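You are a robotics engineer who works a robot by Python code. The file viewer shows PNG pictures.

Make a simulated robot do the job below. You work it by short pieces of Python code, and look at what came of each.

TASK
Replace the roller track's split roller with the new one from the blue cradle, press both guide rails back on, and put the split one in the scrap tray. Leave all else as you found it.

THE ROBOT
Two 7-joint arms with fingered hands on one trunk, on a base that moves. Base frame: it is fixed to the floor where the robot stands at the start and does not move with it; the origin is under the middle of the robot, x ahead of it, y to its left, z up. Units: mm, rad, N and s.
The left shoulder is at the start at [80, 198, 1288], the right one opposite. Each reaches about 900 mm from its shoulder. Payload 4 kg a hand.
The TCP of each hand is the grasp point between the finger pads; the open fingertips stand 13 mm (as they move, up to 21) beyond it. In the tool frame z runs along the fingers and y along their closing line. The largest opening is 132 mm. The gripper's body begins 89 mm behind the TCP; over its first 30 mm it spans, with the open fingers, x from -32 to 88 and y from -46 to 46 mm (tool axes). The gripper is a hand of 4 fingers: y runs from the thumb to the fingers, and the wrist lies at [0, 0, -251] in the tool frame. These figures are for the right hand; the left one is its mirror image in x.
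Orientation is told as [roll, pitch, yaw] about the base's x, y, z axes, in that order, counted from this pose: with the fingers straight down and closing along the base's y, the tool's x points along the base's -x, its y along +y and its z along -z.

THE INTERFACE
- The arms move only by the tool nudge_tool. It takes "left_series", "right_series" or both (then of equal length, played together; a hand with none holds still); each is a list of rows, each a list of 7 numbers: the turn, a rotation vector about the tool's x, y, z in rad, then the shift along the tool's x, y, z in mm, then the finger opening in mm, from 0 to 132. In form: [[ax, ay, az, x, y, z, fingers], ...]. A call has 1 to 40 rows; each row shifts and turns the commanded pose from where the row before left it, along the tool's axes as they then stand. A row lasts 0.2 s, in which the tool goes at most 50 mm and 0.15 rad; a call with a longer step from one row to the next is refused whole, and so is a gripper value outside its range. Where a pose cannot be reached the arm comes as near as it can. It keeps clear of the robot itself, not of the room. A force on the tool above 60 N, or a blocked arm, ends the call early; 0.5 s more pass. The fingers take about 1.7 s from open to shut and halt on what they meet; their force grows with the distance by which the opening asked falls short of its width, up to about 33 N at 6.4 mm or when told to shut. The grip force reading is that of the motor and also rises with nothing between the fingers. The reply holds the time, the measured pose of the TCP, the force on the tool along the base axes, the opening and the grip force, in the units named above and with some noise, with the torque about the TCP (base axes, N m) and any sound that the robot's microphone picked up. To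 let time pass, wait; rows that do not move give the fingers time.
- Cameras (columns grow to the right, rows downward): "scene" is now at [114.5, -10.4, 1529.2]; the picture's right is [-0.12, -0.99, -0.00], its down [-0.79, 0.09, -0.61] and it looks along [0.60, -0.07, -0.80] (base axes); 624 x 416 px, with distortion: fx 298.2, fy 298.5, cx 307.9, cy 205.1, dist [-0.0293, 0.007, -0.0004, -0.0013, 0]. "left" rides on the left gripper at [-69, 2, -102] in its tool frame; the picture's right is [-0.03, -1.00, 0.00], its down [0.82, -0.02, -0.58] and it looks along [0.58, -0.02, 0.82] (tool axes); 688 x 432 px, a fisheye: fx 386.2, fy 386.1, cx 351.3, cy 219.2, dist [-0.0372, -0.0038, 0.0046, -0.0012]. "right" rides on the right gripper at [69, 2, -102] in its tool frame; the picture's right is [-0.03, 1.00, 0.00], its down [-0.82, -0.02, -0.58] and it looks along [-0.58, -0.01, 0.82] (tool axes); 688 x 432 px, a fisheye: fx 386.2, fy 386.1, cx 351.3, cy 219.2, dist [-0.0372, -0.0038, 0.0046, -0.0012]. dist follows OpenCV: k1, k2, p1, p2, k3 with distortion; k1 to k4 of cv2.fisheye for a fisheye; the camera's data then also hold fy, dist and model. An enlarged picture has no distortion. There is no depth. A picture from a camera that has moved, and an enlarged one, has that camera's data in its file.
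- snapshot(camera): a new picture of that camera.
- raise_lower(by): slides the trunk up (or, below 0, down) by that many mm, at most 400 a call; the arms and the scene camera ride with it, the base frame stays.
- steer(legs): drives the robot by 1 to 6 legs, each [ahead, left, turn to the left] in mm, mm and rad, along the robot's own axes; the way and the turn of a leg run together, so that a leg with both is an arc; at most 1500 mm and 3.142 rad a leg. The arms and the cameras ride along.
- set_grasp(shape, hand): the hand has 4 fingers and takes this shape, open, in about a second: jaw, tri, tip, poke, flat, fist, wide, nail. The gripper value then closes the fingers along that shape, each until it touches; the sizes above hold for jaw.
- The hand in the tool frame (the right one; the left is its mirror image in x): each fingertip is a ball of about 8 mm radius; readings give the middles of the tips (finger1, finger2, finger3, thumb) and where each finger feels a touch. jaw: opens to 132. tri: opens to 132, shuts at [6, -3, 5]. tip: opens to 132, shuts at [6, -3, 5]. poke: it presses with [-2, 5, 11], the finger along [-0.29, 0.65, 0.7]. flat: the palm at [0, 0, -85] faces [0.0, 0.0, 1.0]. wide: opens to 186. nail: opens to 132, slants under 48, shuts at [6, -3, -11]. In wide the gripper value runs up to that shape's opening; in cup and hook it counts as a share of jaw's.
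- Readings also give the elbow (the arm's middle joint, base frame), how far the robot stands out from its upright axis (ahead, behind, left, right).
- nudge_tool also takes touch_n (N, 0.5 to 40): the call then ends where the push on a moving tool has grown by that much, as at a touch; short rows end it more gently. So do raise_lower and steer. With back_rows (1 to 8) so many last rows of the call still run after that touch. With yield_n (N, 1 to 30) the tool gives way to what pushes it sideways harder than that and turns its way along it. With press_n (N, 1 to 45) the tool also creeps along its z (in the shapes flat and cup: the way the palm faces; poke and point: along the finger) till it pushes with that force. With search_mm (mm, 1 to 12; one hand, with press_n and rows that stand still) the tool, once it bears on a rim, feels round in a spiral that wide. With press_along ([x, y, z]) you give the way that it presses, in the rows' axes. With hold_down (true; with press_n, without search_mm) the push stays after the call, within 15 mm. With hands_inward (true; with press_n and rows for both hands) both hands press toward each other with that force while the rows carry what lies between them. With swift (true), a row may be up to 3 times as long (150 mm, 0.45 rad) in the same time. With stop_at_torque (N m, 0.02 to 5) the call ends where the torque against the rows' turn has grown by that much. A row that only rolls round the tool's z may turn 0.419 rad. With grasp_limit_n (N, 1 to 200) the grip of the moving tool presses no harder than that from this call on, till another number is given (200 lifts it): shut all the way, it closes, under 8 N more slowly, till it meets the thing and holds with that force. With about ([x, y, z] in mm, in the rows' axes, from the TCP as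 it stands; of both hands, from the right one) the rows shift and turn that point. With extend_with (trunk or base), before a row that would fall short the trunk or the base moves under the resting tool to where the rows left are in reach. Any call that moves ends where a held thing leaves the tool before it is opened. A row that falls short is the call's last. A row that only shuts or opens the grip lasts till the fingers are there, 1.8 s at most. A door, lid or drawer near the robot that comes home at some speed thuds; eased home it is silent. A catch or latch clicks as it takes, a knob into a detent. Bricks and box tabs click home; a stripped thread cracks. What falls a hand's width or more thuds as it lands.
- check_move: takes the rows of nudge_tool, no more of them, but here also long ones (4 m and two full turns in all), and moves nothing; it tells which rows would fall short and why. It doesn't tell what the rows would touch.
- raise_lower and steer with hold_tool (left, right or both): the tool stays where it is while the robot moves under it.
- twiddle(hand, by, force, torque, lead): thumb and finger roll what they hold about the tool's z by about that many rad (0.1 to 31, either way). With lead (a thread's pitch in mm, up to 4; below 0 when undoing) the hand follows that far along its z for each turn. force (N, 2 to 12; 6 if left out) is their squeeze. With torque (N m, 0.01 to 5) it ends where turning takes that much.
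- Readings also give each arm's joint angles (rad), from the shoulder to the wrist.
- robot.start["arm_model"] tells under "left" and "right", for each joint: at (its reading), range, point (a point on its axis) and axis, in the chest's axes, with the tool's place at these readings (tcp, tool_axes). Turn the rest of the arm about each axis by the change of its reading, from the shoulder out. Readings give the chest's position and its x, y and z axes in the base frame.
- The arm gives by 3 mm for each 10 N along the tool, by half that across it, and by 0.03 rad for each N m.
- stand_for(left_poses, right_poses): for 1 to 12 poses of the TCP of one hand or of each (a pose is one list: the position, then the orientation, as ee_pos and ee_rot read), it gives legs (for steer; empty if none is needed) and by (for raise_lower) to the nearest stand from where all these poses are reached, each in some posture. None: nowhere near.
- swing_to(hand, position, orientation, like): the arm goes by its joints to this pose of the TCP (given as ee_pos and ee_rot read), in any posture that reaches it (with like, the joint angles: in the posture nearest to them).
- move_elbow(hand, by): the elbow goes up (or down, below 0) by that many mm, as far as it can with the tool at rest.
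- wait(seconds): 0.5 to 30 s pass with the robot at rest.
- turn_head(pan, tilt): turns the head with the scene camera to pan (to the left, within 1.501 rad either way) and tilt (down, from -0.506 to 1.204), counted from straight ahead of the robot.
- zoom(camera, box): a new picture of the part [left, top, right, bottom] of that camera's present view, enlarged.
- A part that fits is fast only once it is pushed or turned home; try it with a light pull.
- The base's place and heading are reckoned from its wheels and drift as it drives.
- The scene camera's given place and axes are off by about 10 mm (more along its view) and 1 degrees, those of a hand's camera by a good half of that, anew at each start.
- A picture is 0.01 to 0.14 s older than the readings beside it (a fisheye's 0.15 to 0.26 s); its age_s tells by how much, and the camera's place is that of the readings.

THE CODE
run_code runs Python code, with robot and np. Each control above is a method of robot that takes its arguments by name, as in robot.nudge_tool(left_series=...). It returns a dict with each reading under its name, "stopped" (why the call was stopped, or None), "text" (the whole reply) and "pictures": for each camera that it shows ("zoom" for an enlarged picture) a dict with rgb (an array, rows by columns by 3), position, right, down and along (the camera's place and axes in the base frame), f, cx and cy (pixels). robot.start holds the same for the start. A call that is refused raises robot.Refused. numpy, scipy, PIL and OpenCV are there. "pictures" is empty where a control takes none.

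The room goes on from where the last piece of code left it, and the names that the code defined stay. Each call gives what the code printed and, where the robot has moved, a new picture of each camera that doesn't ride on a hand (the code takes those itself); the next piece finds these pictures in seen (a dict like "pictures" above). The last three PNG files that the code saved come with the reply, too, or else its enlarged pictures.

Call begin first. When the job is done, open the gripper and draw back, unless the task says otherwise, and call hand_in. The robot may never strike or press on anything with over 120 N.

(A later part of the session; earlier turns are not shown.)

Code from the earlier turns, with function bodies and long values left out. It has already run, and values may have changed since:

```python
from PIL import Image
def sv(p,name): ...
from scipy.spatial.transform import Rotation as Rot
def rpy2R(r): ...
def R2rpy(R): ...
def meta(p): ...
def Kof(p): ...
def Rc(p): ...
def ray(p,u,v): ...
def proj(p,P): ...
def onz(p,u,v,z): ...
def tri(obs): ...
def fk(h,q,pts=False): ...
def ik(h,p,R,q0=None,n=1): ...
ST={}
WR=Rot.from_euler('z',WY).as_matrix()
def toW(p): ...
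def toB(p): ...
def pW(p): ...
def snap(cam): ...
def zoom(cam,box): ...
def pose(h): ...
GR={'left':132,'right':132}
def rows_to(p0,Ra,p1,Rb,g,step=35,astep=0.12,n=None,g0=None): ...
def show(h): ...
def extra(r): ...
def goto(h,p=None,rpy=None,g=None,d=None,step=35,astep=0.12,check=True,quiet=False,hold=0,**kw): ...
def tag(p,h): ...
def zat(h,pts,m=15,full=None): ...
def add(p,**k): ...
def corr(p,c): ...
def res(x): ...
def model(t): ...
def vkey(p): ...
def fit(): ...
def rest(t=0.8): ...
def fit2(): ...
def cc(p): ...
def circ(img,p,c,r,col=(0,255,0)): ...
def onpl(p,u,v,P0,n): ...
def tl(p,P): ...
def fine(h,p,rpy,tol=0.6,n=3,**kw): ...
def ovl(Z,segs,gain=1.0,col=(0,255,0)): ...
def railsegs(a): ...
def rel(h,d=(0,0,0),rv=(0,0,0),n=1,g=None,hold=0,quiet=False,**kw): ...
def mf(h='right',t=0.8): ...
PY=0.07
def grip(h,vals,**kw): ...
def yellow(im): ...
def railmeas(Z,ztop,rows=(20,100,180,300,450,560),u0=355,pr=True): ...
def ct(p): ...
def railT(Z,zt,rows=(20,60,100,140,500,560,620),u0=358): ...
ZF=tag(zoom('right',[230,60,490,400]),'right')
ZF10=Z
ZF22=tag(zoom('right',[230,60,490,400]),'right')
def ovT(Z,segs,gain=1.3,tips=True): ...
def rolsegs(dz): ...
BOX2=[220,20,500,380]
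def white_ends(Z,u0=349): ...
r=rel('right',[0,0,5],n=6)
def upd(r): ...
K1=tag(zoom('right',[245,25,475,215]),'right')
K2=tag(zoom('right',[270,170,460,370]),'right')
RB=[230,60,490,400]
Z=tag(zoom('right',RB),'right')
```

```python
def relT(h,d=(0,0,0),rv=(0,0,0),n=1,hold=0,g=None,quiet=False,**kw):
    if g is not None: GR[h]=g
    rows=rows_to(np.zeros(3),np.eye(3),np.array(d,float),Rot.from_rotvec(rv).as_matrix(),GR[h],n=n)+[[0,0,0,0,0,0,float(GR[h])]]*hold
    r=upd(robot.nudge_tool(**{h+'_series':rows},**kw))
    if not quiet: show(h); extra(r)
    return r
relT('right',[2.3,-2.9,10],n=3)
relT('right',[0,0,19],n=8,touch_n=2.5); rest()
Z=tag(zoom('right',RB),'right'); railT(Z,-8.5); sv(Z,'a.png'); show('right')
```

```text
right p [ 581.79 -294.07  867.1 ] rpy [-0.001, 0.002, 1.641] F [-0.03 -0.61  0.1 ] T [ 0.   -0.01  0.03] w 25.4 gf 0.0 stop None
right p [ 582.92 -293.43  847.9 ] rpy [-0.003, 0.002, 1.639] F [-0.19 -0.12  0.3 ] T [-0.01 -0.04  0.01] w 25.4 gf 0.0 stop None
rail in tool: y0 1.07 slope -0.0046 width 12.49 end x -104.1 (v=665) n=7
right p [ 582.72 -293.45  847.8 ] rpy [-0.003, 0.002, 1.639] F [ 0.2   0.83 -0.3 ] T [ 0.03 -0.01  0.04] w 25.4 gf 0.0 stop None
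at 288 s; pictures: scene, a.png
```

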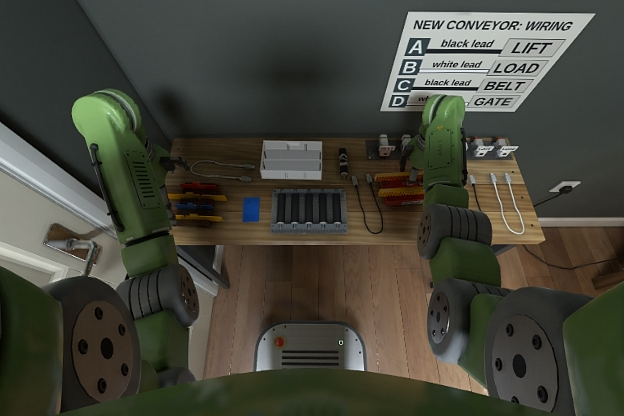

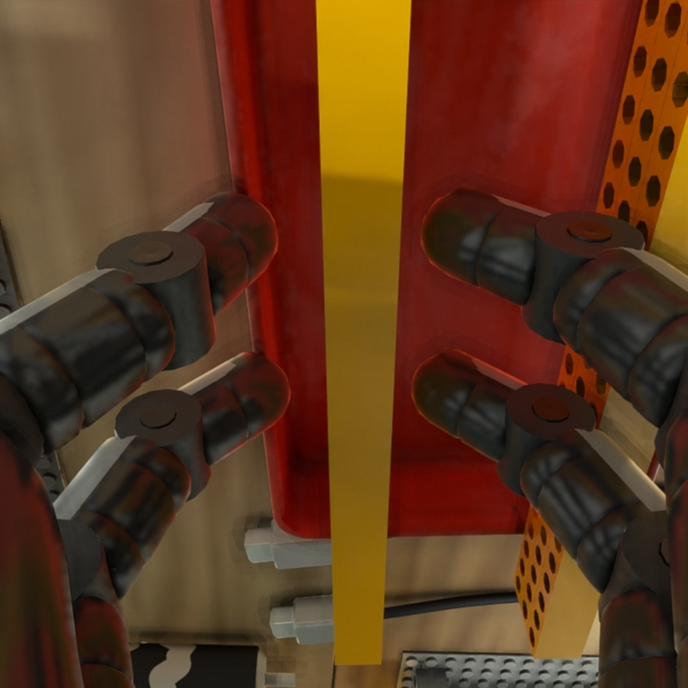

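```python
relT('right',[0,1.1,1.2],hold=1)
grip('right',[20,20,16,16,12,12,8,8,0,0,0],grasp_limit_n=200); print(mf(),ST['right_fingertips'],ST.get('right_touch'))
rel('right',[0,0,24],n=8); rest()
Z=tag(zoom('right',RB),'right'); railT(Z,-8.5); sv(Z,'a.png')
rel('right',[0,0,45],n=4)
goto('right',[535.3,8.9,915],[0,0,1.579],step=25)
goto('right',[535.3,8.9,868],[0,0,1.579],step=8); rest()
Z=tag(zoom('right',RB),'right'); railT(Z,-8.5); sv(Z,'b.png'); sv(ZF22,'c.png'); railT(ZF22,-8.5)
```

```text
right p [ 579.61 -292.72  844.8 ] rpy [-0.003, 0.002, 1.639] F [ 0.59 -0.73 -0.3 ] T [-0.05  0.   -0.02] w 25.4 gf 0.1 stop None
right p [ 580.03 -292.87  845.1 ] rpy [-0.003, 0.002, 1.639] F [ 0.72 -0.11  0.  ] T [-0.01  0.01 -0.01] w 14.1 gf 33.0 stop None
   >> right_mean force: [-0.06, -0.2, 0.03]
[-0.41 -0.03  0.21] [[17.6, 10.6, 3.2], [-18.0, 11.5, 3.3], [-18.1, -10.8, 3.6], [19.0, -11.1, 2.5]] [[17.6, 6.6, 3.0], [-17.7, 5.8, 2.6], [-17.5, -5.6, 3.4], [18.4, -6.0, 2.6]]
right p [ 580.71 -294.3   868.7 ] rpy [-0.003, 0.002, 1.639] F [-0.42  0.15 -1.  ] T [-0.02  0.02 -0.01] w 14.1 gf 33.1 stop None
rail in tool: y0 -0.19 slope 0.0002 width 12.82 end x -111.9 (v=680) n=7
right p [ 578.5  -294.36  913.6 ] rpy [-0.003, 0.002, 1.639] F [-0.41 -0.75  0.  ] T [-0.02  0.02 -0.02] w 14.1 gf 32.9 stop None
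right p [537.71   9.64 917.9 ] rpy [0.003, -0.009, 1.574] F [-0.34 -0.54 -0.2 ] T [-0.01  0.02  0.02] w 14.1 gf 32.4 stop None
right p [536.13   7.74 868.2 ] rpy [0.001, 0.004, 1.586] F [ 0.16  0.32 -0.6 ] T [-0.04  0.01  0.  ] w 14.1 gf 33.1 stop None
rail in tool: y0 -0.37 slope 0.0003 width 12.55 end x -115.6 (v=687) n=7
rail in tool: y0 0.30 slope 0.0012 width 12.54 end x -115.6 (v=687) n=7
at 303 s; pictures: scene, a.png, b.png, c.png
```

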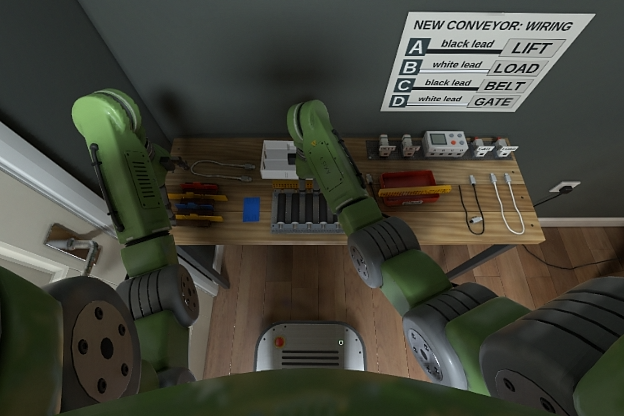

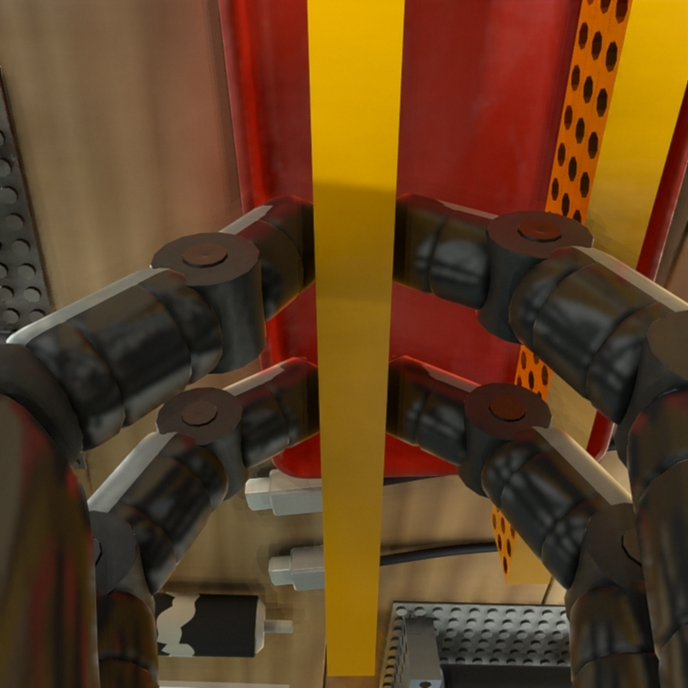

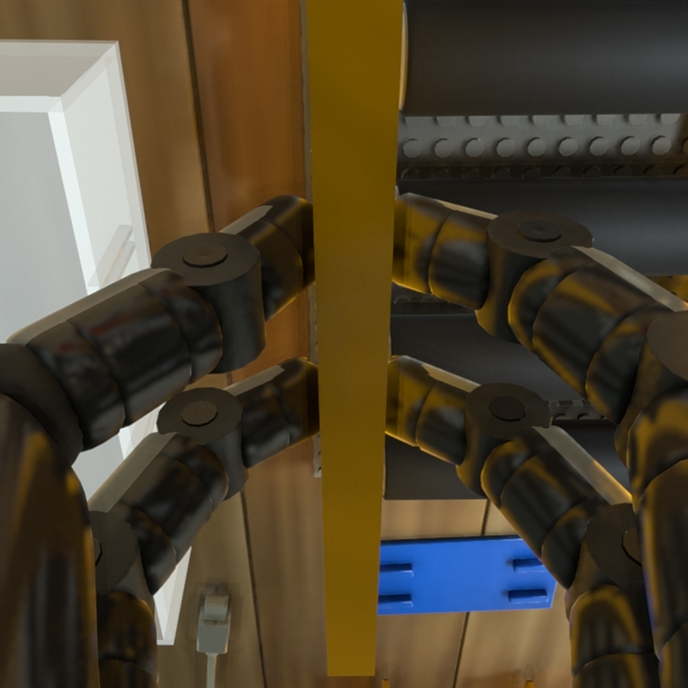

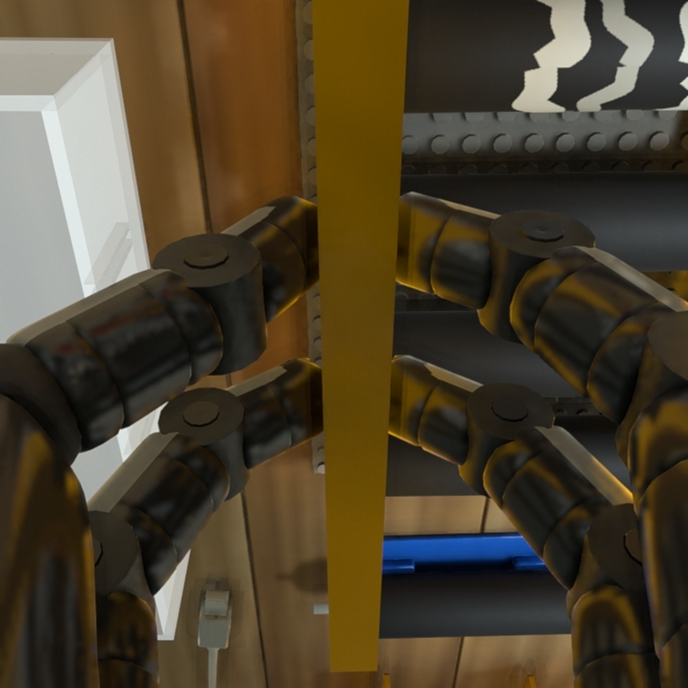

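```python
goto('left',[530,290,915],[0,0,np.pi/2],step=20); rest(1)
L=tag(snap('left'),'left'); sv(L,'a.png')
uv=proj(L,[535,108,840])[0]; print(uv)
LB=[uv[0]-55,uv[1]-55,uv[0]+55,uv[1]+55]
ZL=tag(zoom('left',LB),'left'); sv(ZL,'b.png')
Z=zoom('scene',[255,170,325,220]); sv(Z,'c.png')
```

```text
left p [529.9  289.92 915.1 ] rpy [0.002, 0.001, 1.572] F [ 0.27 -0.57 -0.6 ] T [ 0.01  0.01 -0.01] w 132.0 gf 0.0 stop None
[351.64 348.46]
at 306 s; pictures: scene, a.png, b.png, c.png
```

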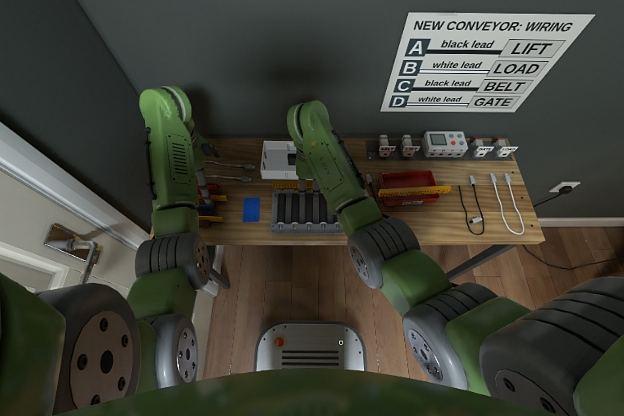

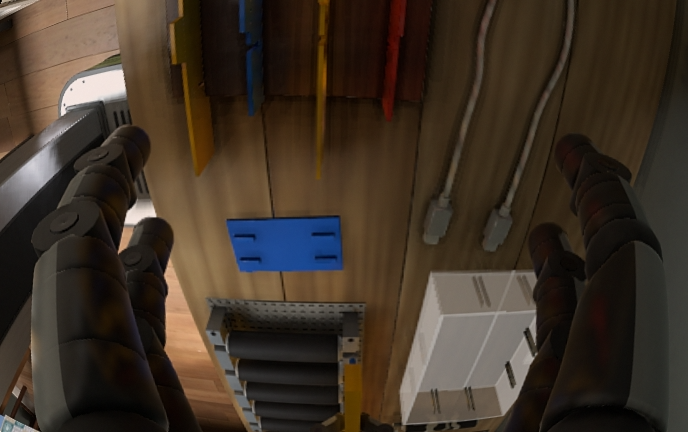

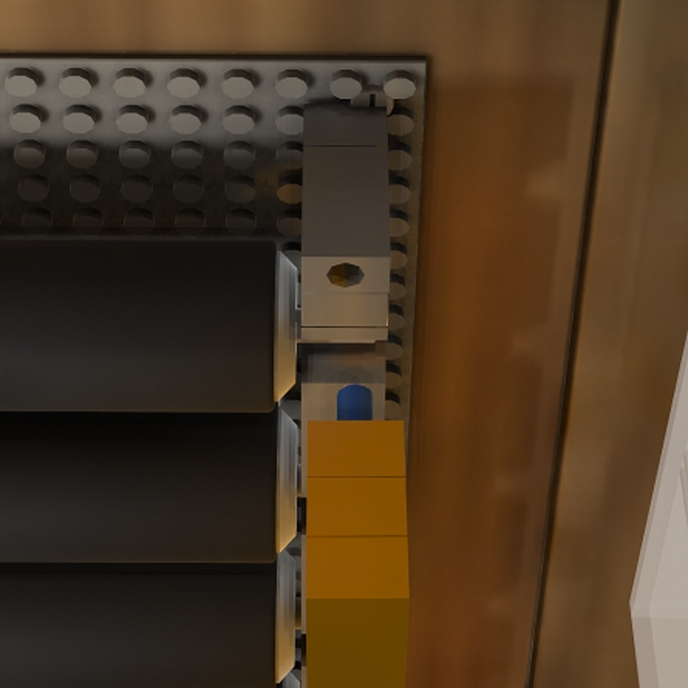

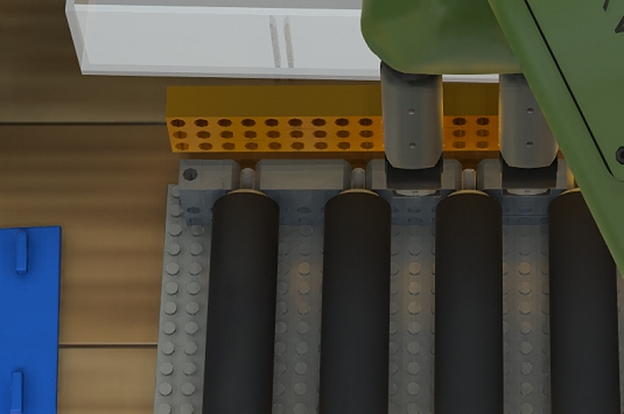

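```python
ZL0=ZL
rel('right',[-0.8,0,-11],rv=[0,0,0.0],n=8,touch_n=2.5); rest(1)
def views(gain=1.5):
    global ZL,ZR,ZS
    ZL=tag(zoom('left',LB),'left'); Image.fromarray(np.clip(ZL['rgb']*gain,0,255).astype(np.uint8)).save('a.png')
    ZR=tag(zoom('right',RB),'right'); sv(ZR,'b.png')
views(); sv(ZF10,'c.png'); railT(ZR,-8.5); railT(ZF10,-8.5)
```

```text
right p [535.31   7.84 855.8 ] rpy [-0.001, 0.002, 1.586] F [0.  0.  0.5] T [ 0.01 -0.02  0.02] w 14.2 gf 32.8 stop None
rail in tool: y0 -0.39 slope -0.0019 width 12.59 end x -109.2 (v=675) n=7
rail in tool: y0 0.36 slope -0.0005 width 12.54 end x -106.7 (v=670) n=7
at 309 s; pictures: scene, a.png, b.png, c.png
```

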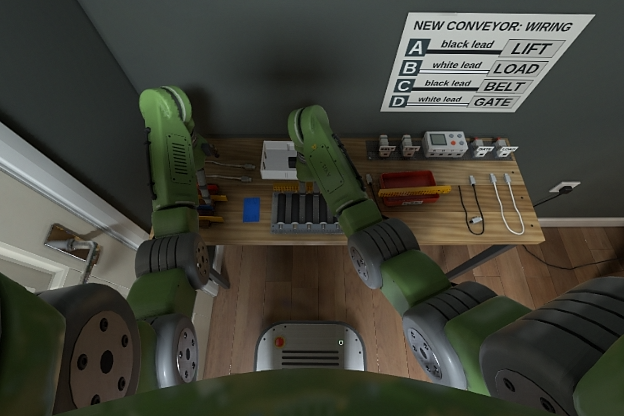

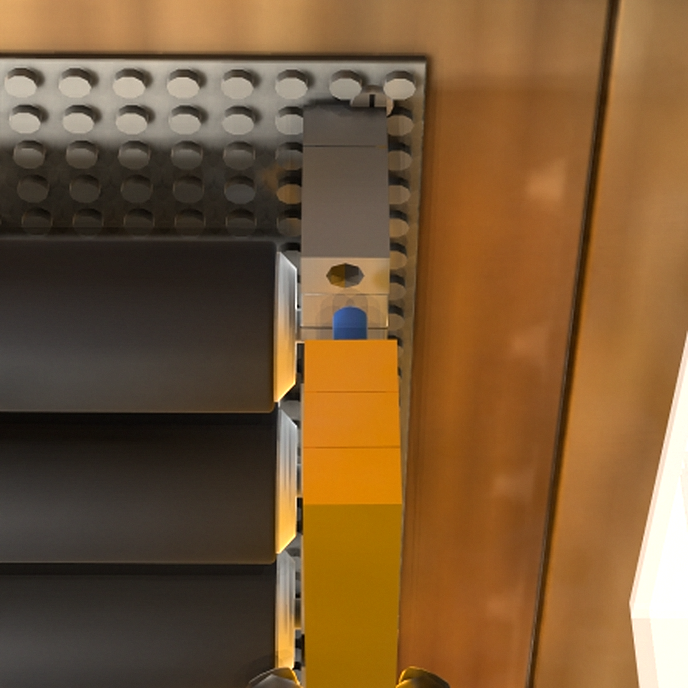

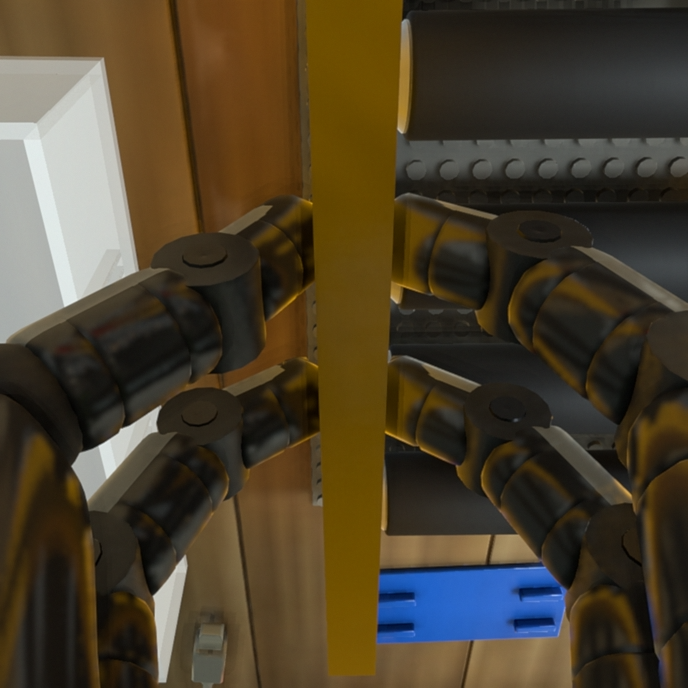

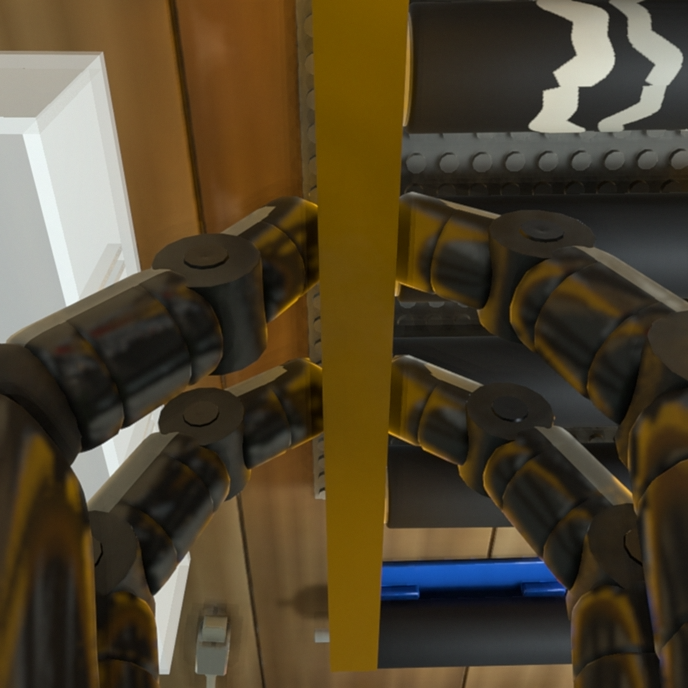

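```python
SB=[262,172,302,204]
ZS=zoom('scene',SB); Image.fromarray(np.clip(ZS['rgb']*1.6,0,255).astype(np.uint8)).save('a.png'); print(ZS['rgb'].shape,ZS['f'],ZS['position'])
```

```text
(414, 624, 3) 3858.5 [ 103.69    2.93 1598.4 ]
at 309 s; pictures: a.png
```

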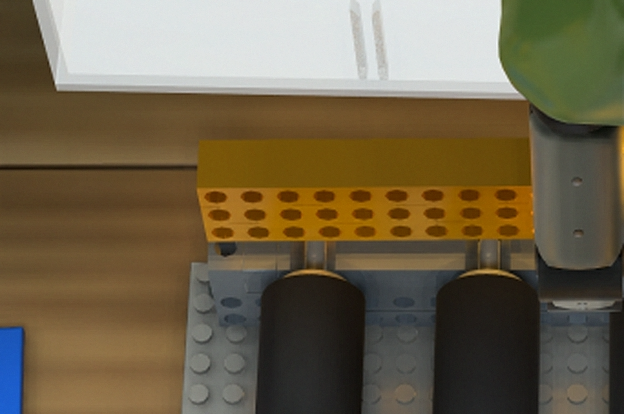

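```python
def ft(h='right',n=3):
    F=[];T=[]
    for i in range(n):
        r=rest(0.5); F.append(r[h+'_mean force']); T.append(r[h+'_ft_torque'])
    F=WR.T@np.mean(F,0); T=WR.T@np.mean(T,0); print('p',pose(h)[0],'F',F,'T',np.round(T,3).tolist()); return F,T
def views(gain=1.5):
    global ZL,ZR,ZS
    ZL=tag(zoom('left',LB),'left'); Image.fromarray(np.clip(ZL['rgb']*gain,0,255).astype(np.uint8)).save('a.png')
    ZS=zoom('scene',SB); Image.fromarray(np.clip(ZS['rgb']*1.6,0,255).astype(np.uint8)).save('b.png')
    ZR=tag(zoom('right',RB),'right')
rel('right',[-0.6,1.0,0],hold=1); ft()
r=rel('right',[0,0,-3],n=6,touch_n=2); ft(); views()
```

```text
right p [535.45   8.36 856.1 ] rpy [-0.001, 0.002, 1.586] F [-0.35  1.27 -0.9 ] T [ 0.01 -0.03  0.  ] w 14.2 gf 33.3 stop None
p [535.45   8.36 856.1 ] F [-0.06  0.04 -0.24] T [0.005, 0.014, 0.007]
right p [534.69   8.77 853.9 ] rpy [-0.001, 0.002, 1.586] F [ 0.12 -0.19 -0.6 ] T [ 0.04 -0.02 -0.02] w 14.2 gf 33.1 stop None
p [534.68   8.87 853.9 ] F [-0.1   0.04 -0.18] T [-0.005, -0.011, -0.01]
at 314 s; pictures: scene, a.png, b.png
```

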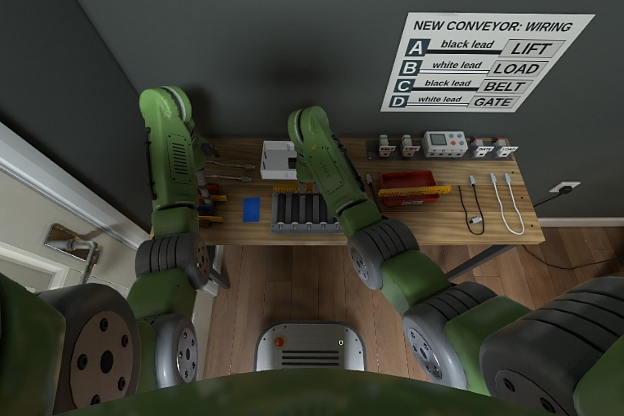

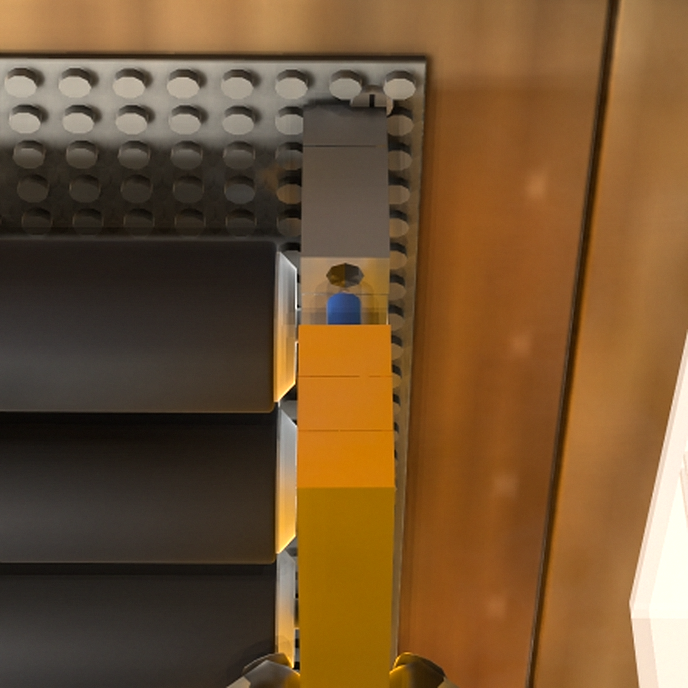

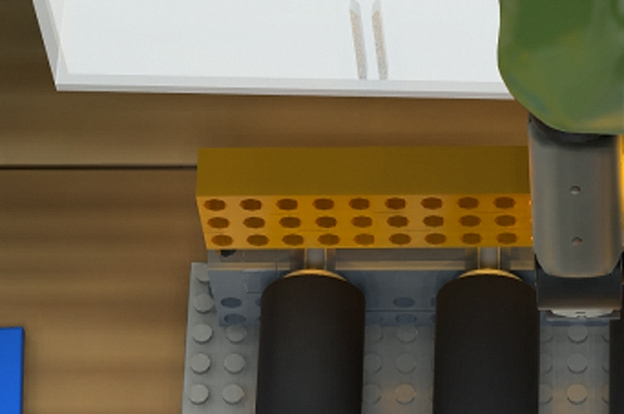

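```python
rel('right',[0.1,0.4,-0.5],hold=1)
r=rel('right',[0,0,-6],n=12,touch_n=2.5); ft(); views()
```

```text
right p [534.57   8.96 853.7 ] rpy [0.001, 0.004, 1.586] F [-0.15 -0.42 -0.7 ] T [-0.01  0.02  0.03] w 14.2 gf 33.5 stop None
right p [534.46   8.24 849.3 ] rpy [0.0, 0.006, 1.587] F [0.46 0.36 1.3 ] T [-0.12  0.03  0.01] w 14.2 gf 33.0 stop stopped in row 11 (right hand): the force on the tool changed by as much as was asked; the commanded pose now lies on the row's line, as far along as the tool got
   >> stopped in row 11 (right hand): the force on the tool changed by as much as was asked; the commanded pose now lies on the row's line, as far along as the tool got
p [534.46   8.24 849.3 ] F [-0.23  0.59  0.74] T [-0.143, 0.013, 0.013]
at 319 s; pictures: scene, a.png, b.png
```

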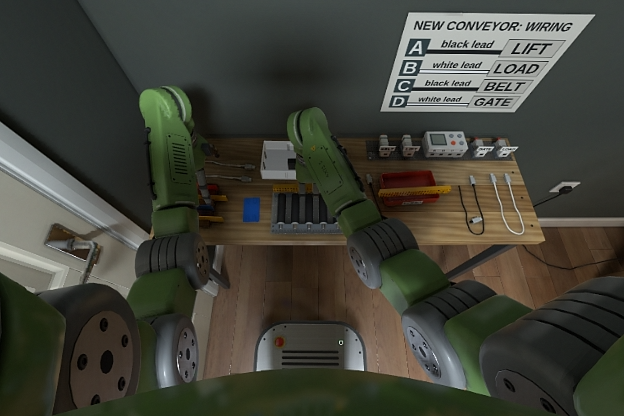

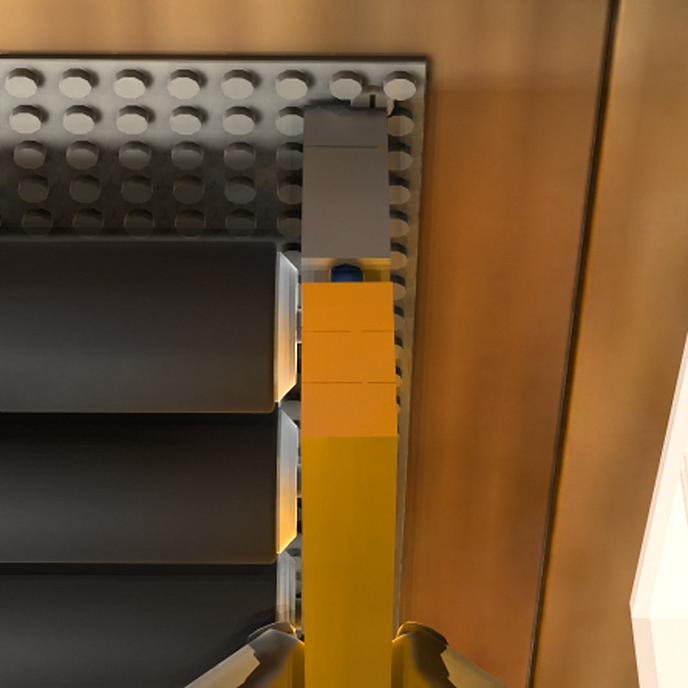

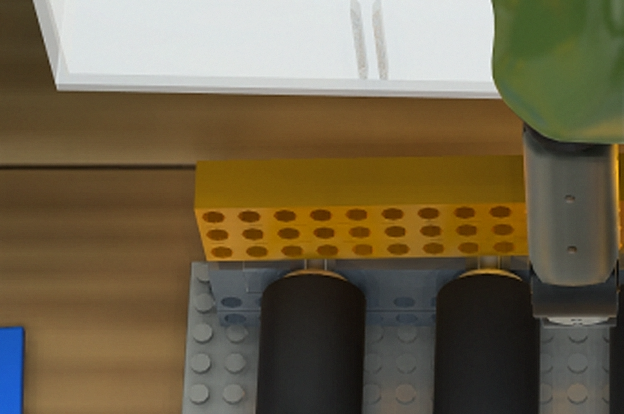

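```python
g=lambda Z,k=1.6: Image.fromarray(np.clip(Z['rgb']*k,0,255).astype(np.uint8))
g(ZR).save('a.png'); g(ZF).save('b.png'); railT(ZR,-8.5); railT(ZF,-8.5)
g(zoom('right',[290,0,450,160]),2).save('c.png')
```

```text
rail in tool: y0 -0.44 slope -0.0017 width 12.54 end x -106.7 (v=670) n=6
rail in tool: y0 0.30 slope 0.0028 width 12.55 end x -106.7 (v=670) n=7
at 319 s; pictures: a.png, b.png, c.png
```

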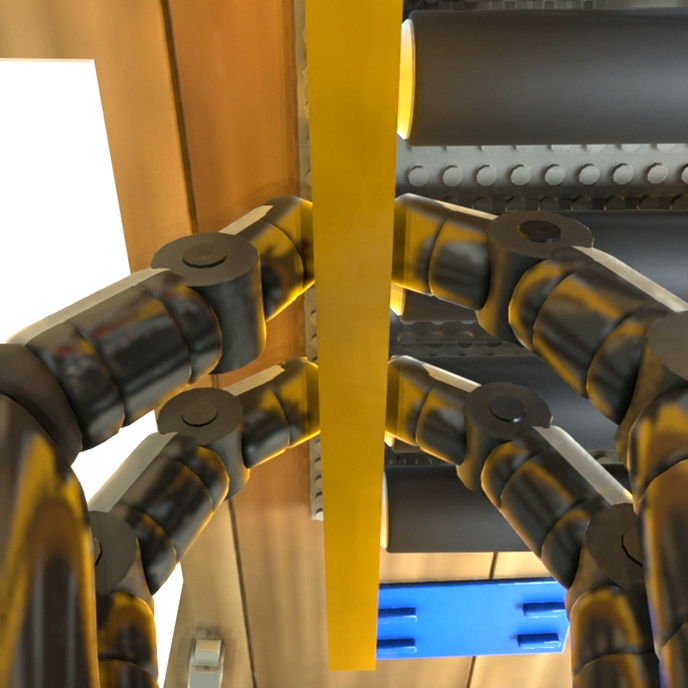

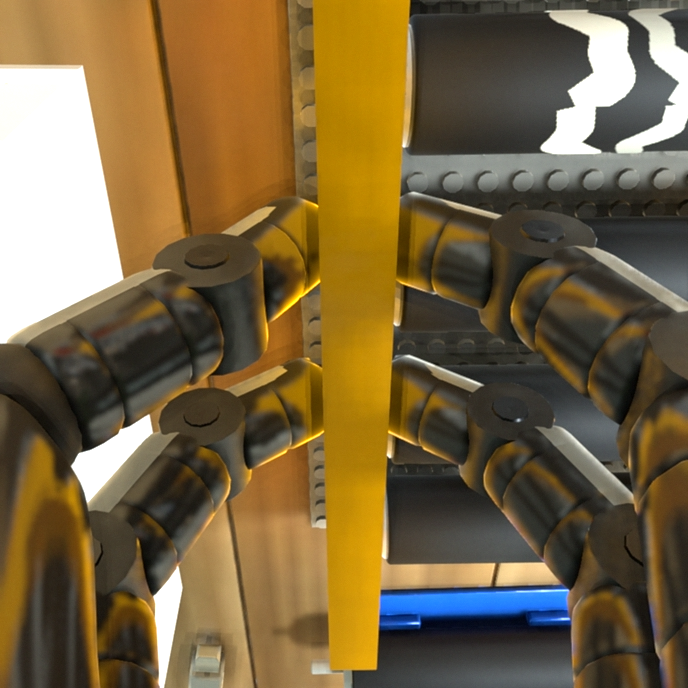

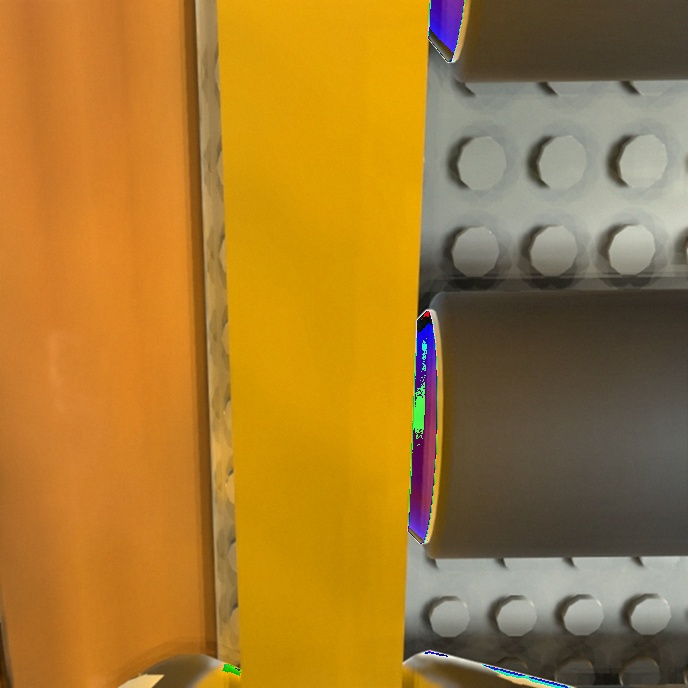

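```python
rel('right',[-0.8,0,0.3],rv=[0,0,-0.008],n=4,hold=1); ft()
r=rel('right',[0,0,-3],n=6,touch_n=3); ft(); views(); g(ZR).save('c.png')
```

```text
right p [534.72   9.38 848.3 ] rpy [0.003, 0.0, 1.575] F [ 0.1  -0.79 -0.3 ] T [-0.01 -0.02  0.03] w 14.2 gf 32.9 stop None
p [534.82   9.39 848.4 ] F [-0.03 -1.21 -0.42] T [-0.02, 0.001, -0.007]
right p [532.67   8.83 847.2 ] rpy [0.003, -0.002, 1.575] F [-0.87 -0.31  0.1 ] T [ 0.01  0.03 -0.03] w 14.2 gf 33.3 stop None
p [532.57   8.82 847.1 ] F [-0.7   0.16 -0.03] T [0.003, 0.0, -0.007]
at 324 s; pictures: scene, a.png, b.png, c.png
```

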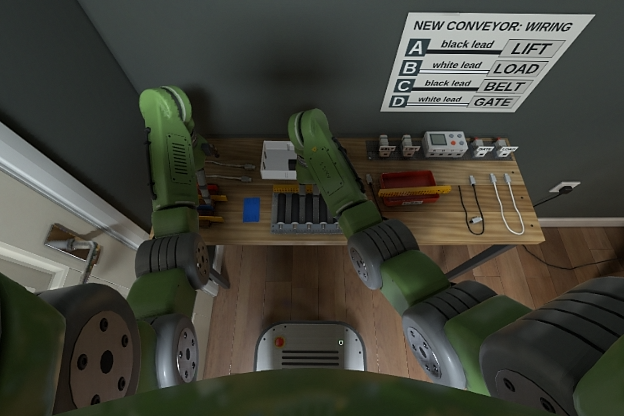

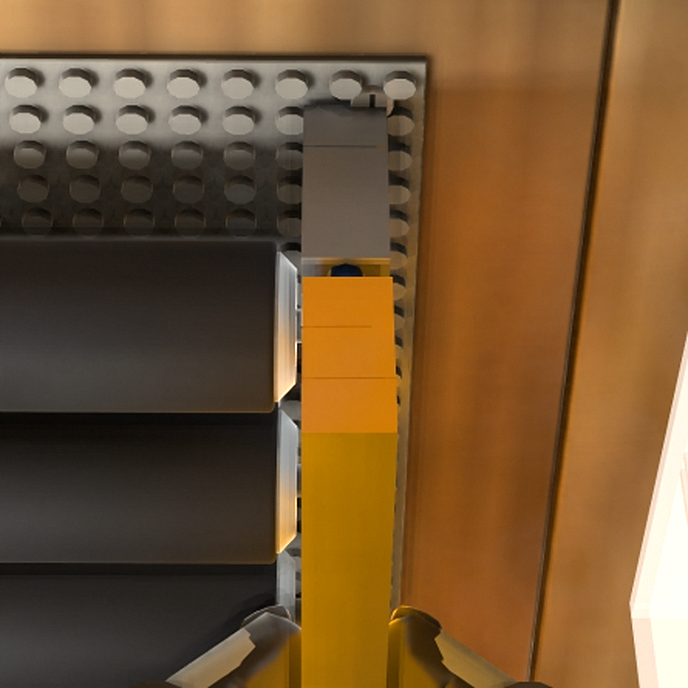

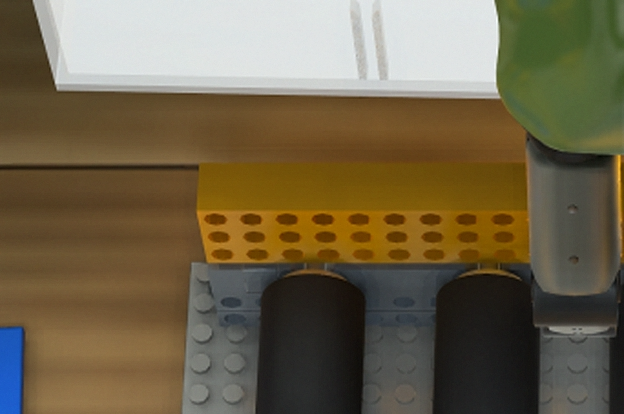

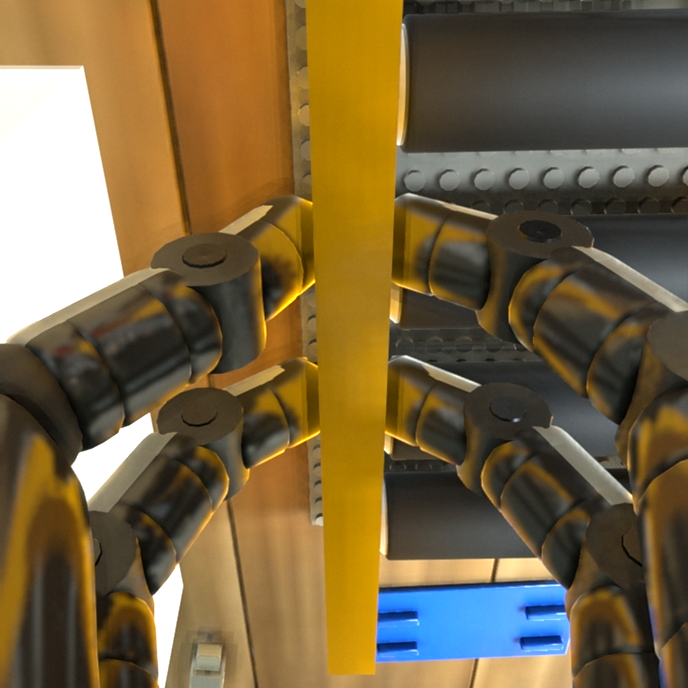

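```python
r=rel('right',[0,0,-9],n=12,touch_n=15); ft(); views(); g(ZR).save('c.png')
```

```text
right p [534.05   9.9  843.2 ] rpy [-0.001, -0.001, 1.576] F [-3.63 -1.65 12.5 ] T [-0.12  0.03 -0.02] w 14.6 gf 32.7 stop None
   >> heard: snap
p [534.05   9.9  843.2 ] F [-4.15 -2.4  12.21] T [-0.071, 0.035, -0.013]
at 329 s; pictures: scene, a.png, b.png, c.png
```

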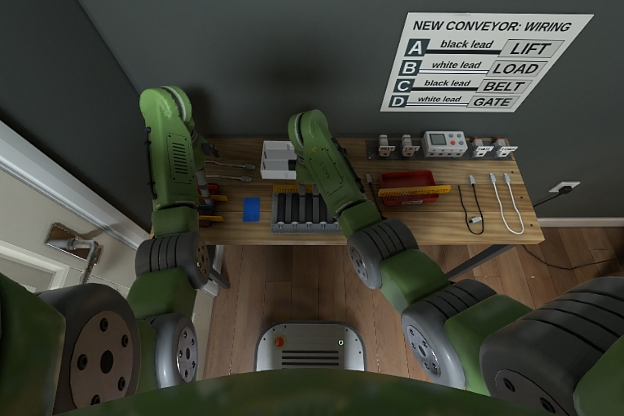

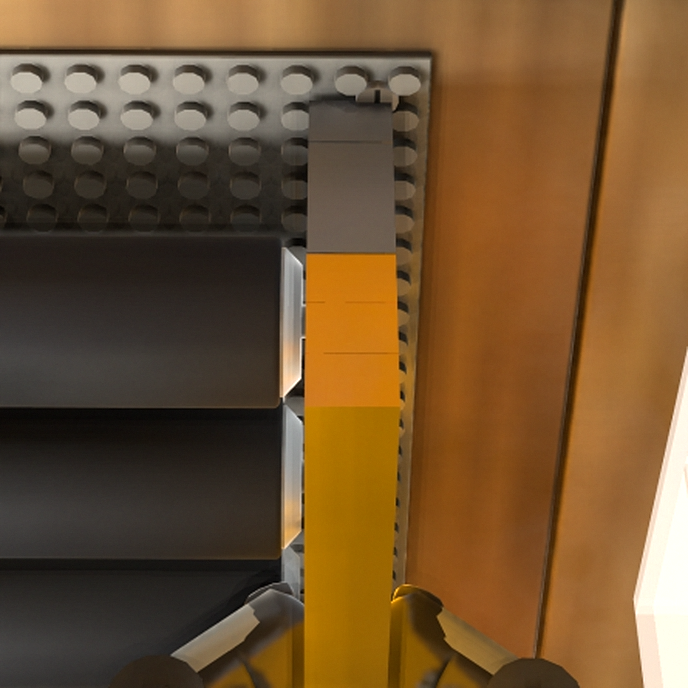

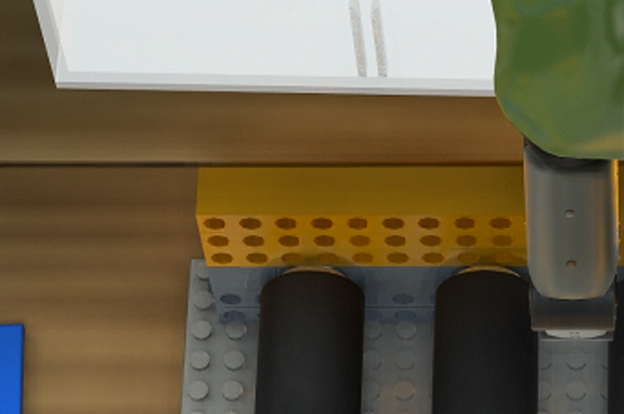

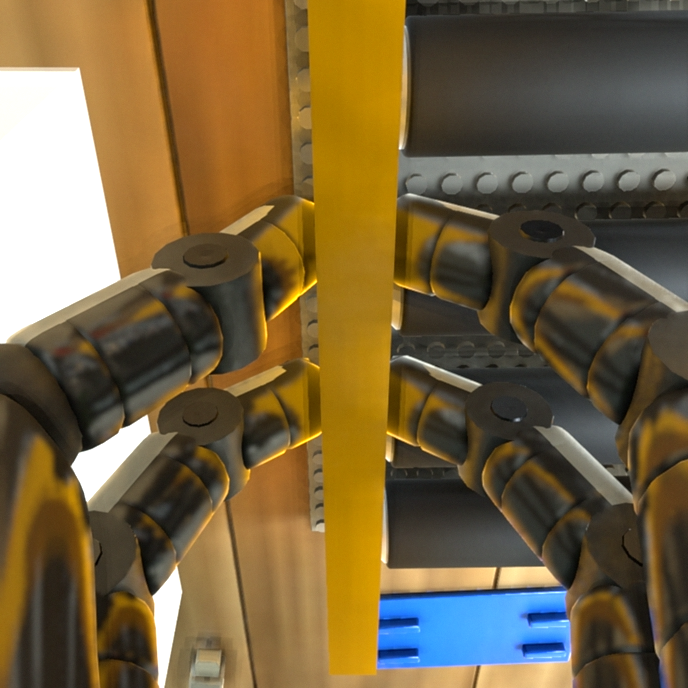

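```python
rel('right',[-0.5,0,3],n=3); ft(n=1)
grip('right',[8,8,12,12,16,16,20,20,28,28]); ft(n=1)
rel('right',[0,0,60],n=10); 
goto('right',[531,-298,925],[0,0,1.638],step=25)
rest(); views()
goto('right',[529.5,-298,875],[0,0,1.638],step=10); rest()
Z=tag(zoom('right',RB),'right'); railT(Z,875-854.5,rows=(20,60,100,140,400,480,520)); sv(Z,'c.png')
```

```text
right p [533.86   9.88 843.4 ] rpy [0.001, 0.001, 1.576] F [-0.77 -2.01  6.3 ] T [-0.06 -0.01 -0.05] w 14.6 gf 32.7 stop None
p [533.86   9.88 843.4 ] F [-0.86 -1.04  5.47] T [-0.065, -0.048, -0.03]
right p [533.78   9.67 843.7 ] rpy [0.001, -0.001, 1.574] F [ 0.05 -0.4   0.  ] T [ 0.03 -0.02 -0.03] w 28.2 gf 0.1 stop None
   >> right_mean force: [-0.25, 0.35, 0.47]
p [533.88   9.68 843.7 ] F [-0.15 -0.57 -0.09] T [0.031, -0.006, -0.02]
right p [533.81   8.57 900.1 ] rpy [-0.0, -0.001, 1.574] F [ 0.43 -0.25 -0.7 ] T [-0.02 -0.   -0.01] w 29.3 gf 0.1 stop None
right p [ 531.14 -295.84  928.5 ] rpy [0.001, 0.001, 1.634] F [0.33 0.64 0.7 ] T [-0.02 -0.01 -0.01] w 29.3 gf 0.1 stop None
right p [ 528.82 -298.34  872.9 ] rpy [-0.003, 0.0, 1.641] F [-0.37 -0.25  0.9 ] T [ 0.01 -0.01  0.02] w 29.3 gf 0.1 stop None
rail in tool: y0 -0.13 slope -0.0009 width 12.71 end x -107.1 (v=576) n=7
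at 343 s; pictures: scene, a.png, b.png, c.png
```

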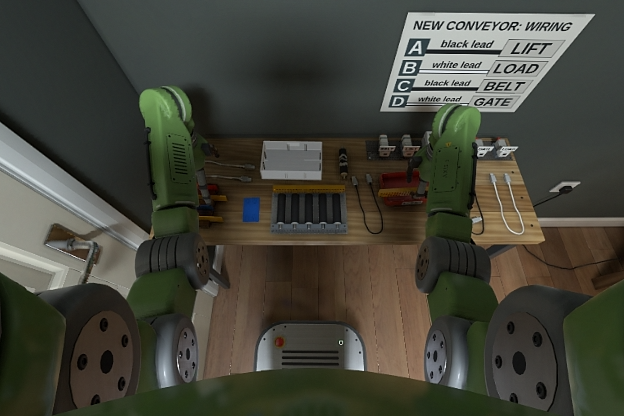

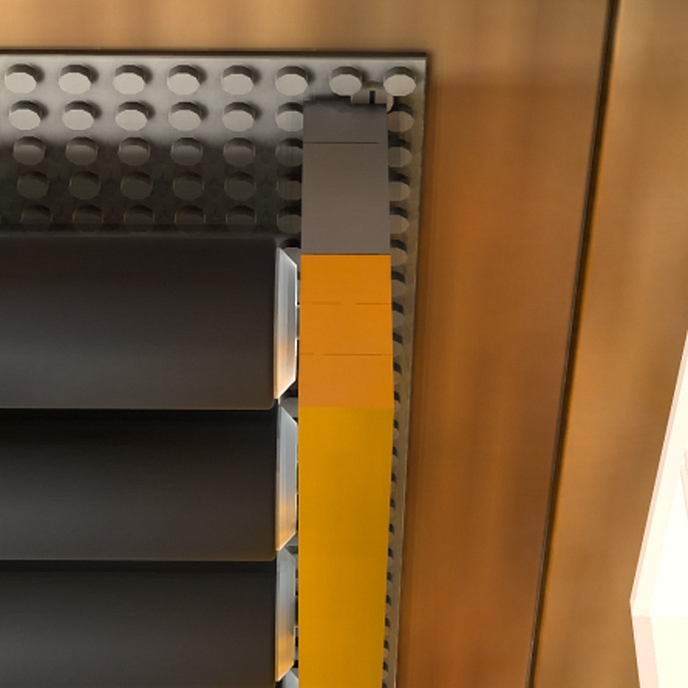

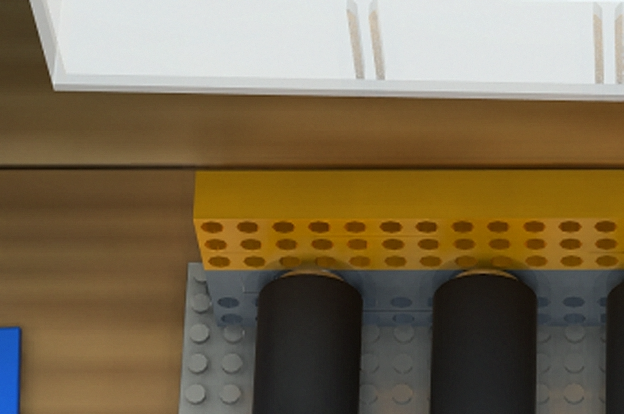

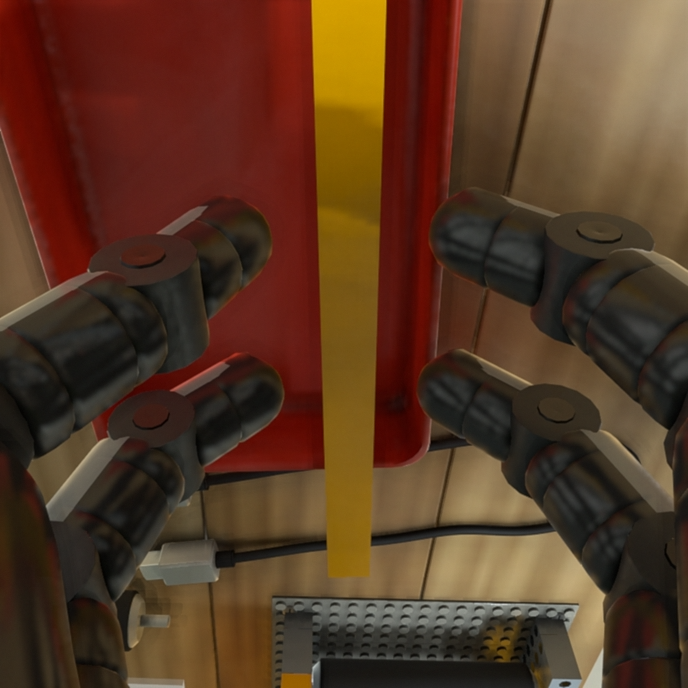

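```python
relT('right',[0,0,26],n=10,touch_n=2.5); rest()
Z=tag(zoom('right',RB),'right'); k,e=railT(Z,-8.5); sv(Z,'a.png'); show('right')
if abs(k[1])>0.8: relT('right',[0,float(k[1]),0],hold=1)
grip('right',[22,22,18,18,15,15,12,12,8,8,0,0,0],grasp_limit_n=200); print(mf(),ST['right_fingertips'],ST.get('right_touch'))
rel('right',[0,0,24],n=8); rest()
Z=tag(zoom('right',RB),'right'); railT(Z,-8.5); sv(Z,'b.png')
```

```text
right p [ 529.29 -298.89  846.3 ] rpy [-0.003, 0.0, 1.641] F [-0.56  0.44 -0.2 ] T [0.02 0.   0.02] w 29.3 gf 0.0 stop None
rail in tool: y0 -0.21 slope 0.0003 width 12.40 end x -101.1 (v=659) n=7
right p [ 529.2 -299.   846.2] rpy [-0.003, 0.0, 1.641] F [-0.33 -0.64 -0.6 ] T [ 0.02 -0.03 -0.03] w 29.3 gf 0.1 stop None
right p [ 529.2 -299.   846.1] rpy [-0.003, 0.0, 1.641] F [-0.22  1.79  0.5 ] T [ 0.   -0.01  0.04] w 15.6 gf 33.1 stop None
   >> right_mean force: [0.01, 0.06, -0.09]
[ 0.03  0.19 -0.12] [[17.8, 10.3, 2.3], [-18.2, 11.7, 3.5], [-17.7, -10.3, 3.0], [18.1, -10.6, 2.7]] [[18.1, 5.8, 3.3], [-18.7, 5.8, 3.4], [-17.5, -5.4, 2.6], [18.0, -6.9, 3.2]]
right p [ 528.74 -298.55  872.2 ] rpy [-0.005, 0.0, 1.641] F [ 0.35 -0.36  0.4 ] T [-0.01  0.02 -0.03] w 15.6 gf 33.2 stop None
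rail in tool: y0 -0.40 slope -0.0173 width 12.68 end x -105.1 (v=667) n=5
at 353 s; pictures: scene, a.png, b.png
```

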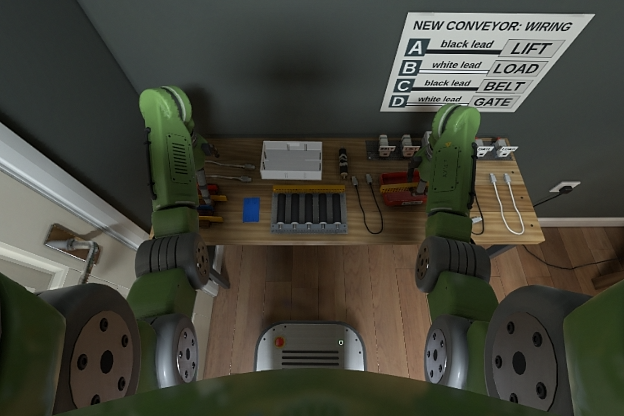

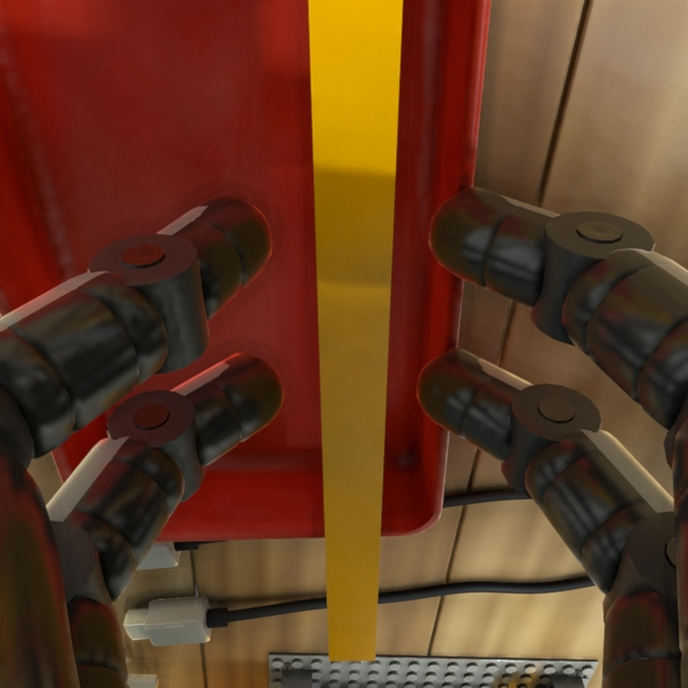

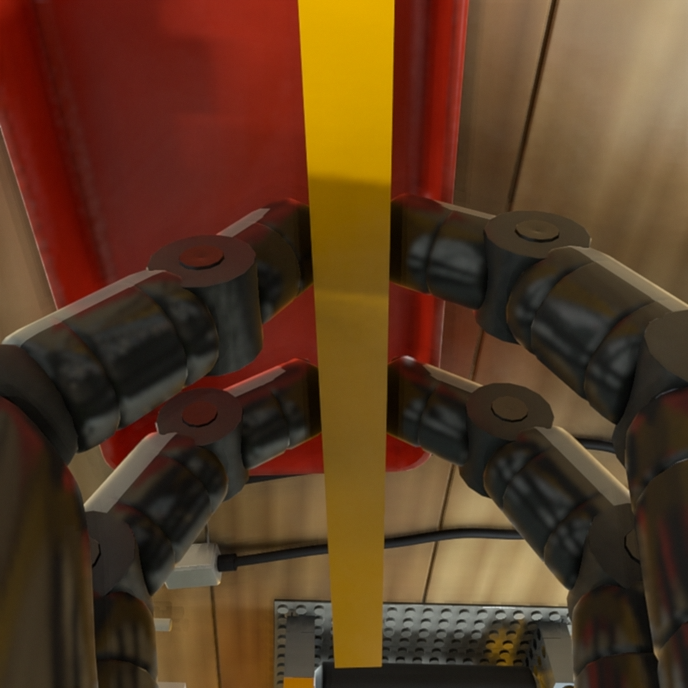

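```python
rel('right',[0,0,45],n=4)
goto('right',[421.2,8.5,915],[0,0,1.560],step=25)
goto('left',[417,290,915],[0,0,np.pi/2],step=20)
goto('right',[421.2,8.5,866],[0,0,1.560],step=8); rest(1)
L=tag(snap('left'),'left'); uv=proj(L,[422,108,840])[0]; LB=[uv[0]-55,uv[1]-55,uv[0]+55,uv[1]+55]
SB=[260,205,300,237]
views(); g(ZR,1.3).save('c.png'); railT(ZR,-8.5)
```

```text
right p [ 528.67 -297.95  917.2 ] rpy [-0.005, 0.0, 1.641] F [-0.31  0.06 -0.2 ] T [0.01 0.   0.01] w 15.6 gf 32.5 stop None
right p [420.51   7.6  913.6 ] rpy [0.007, -0.0, 1.562] F [0.45 0.46 0.1 ] T [ 0.01 -0.03 -0.02] w 15.1 gf 32.9 stop None
left p [417.82 288.9  914.4 ] rpy [0.0, 0.001, 1.572] F [ 0.44  0.56 -0.5 ] T [ 0.02 -0.03  0.02] w 132.0 gf 0.0 stop None
right p [421.42   7.6  865.3 ] rpy [0.001, 0.003, 1.554] F [-0.6  -0.88 -0.4 ] T [0.   0.   0.03] w 15.1 gf 33.0 stop None
rail in tool: y0 -0.48 slope -0.0113 width 12.54 end x -105.1 (v=667) n=7
at 362 s; pictures: scene, a.png, b.png, c.png
```

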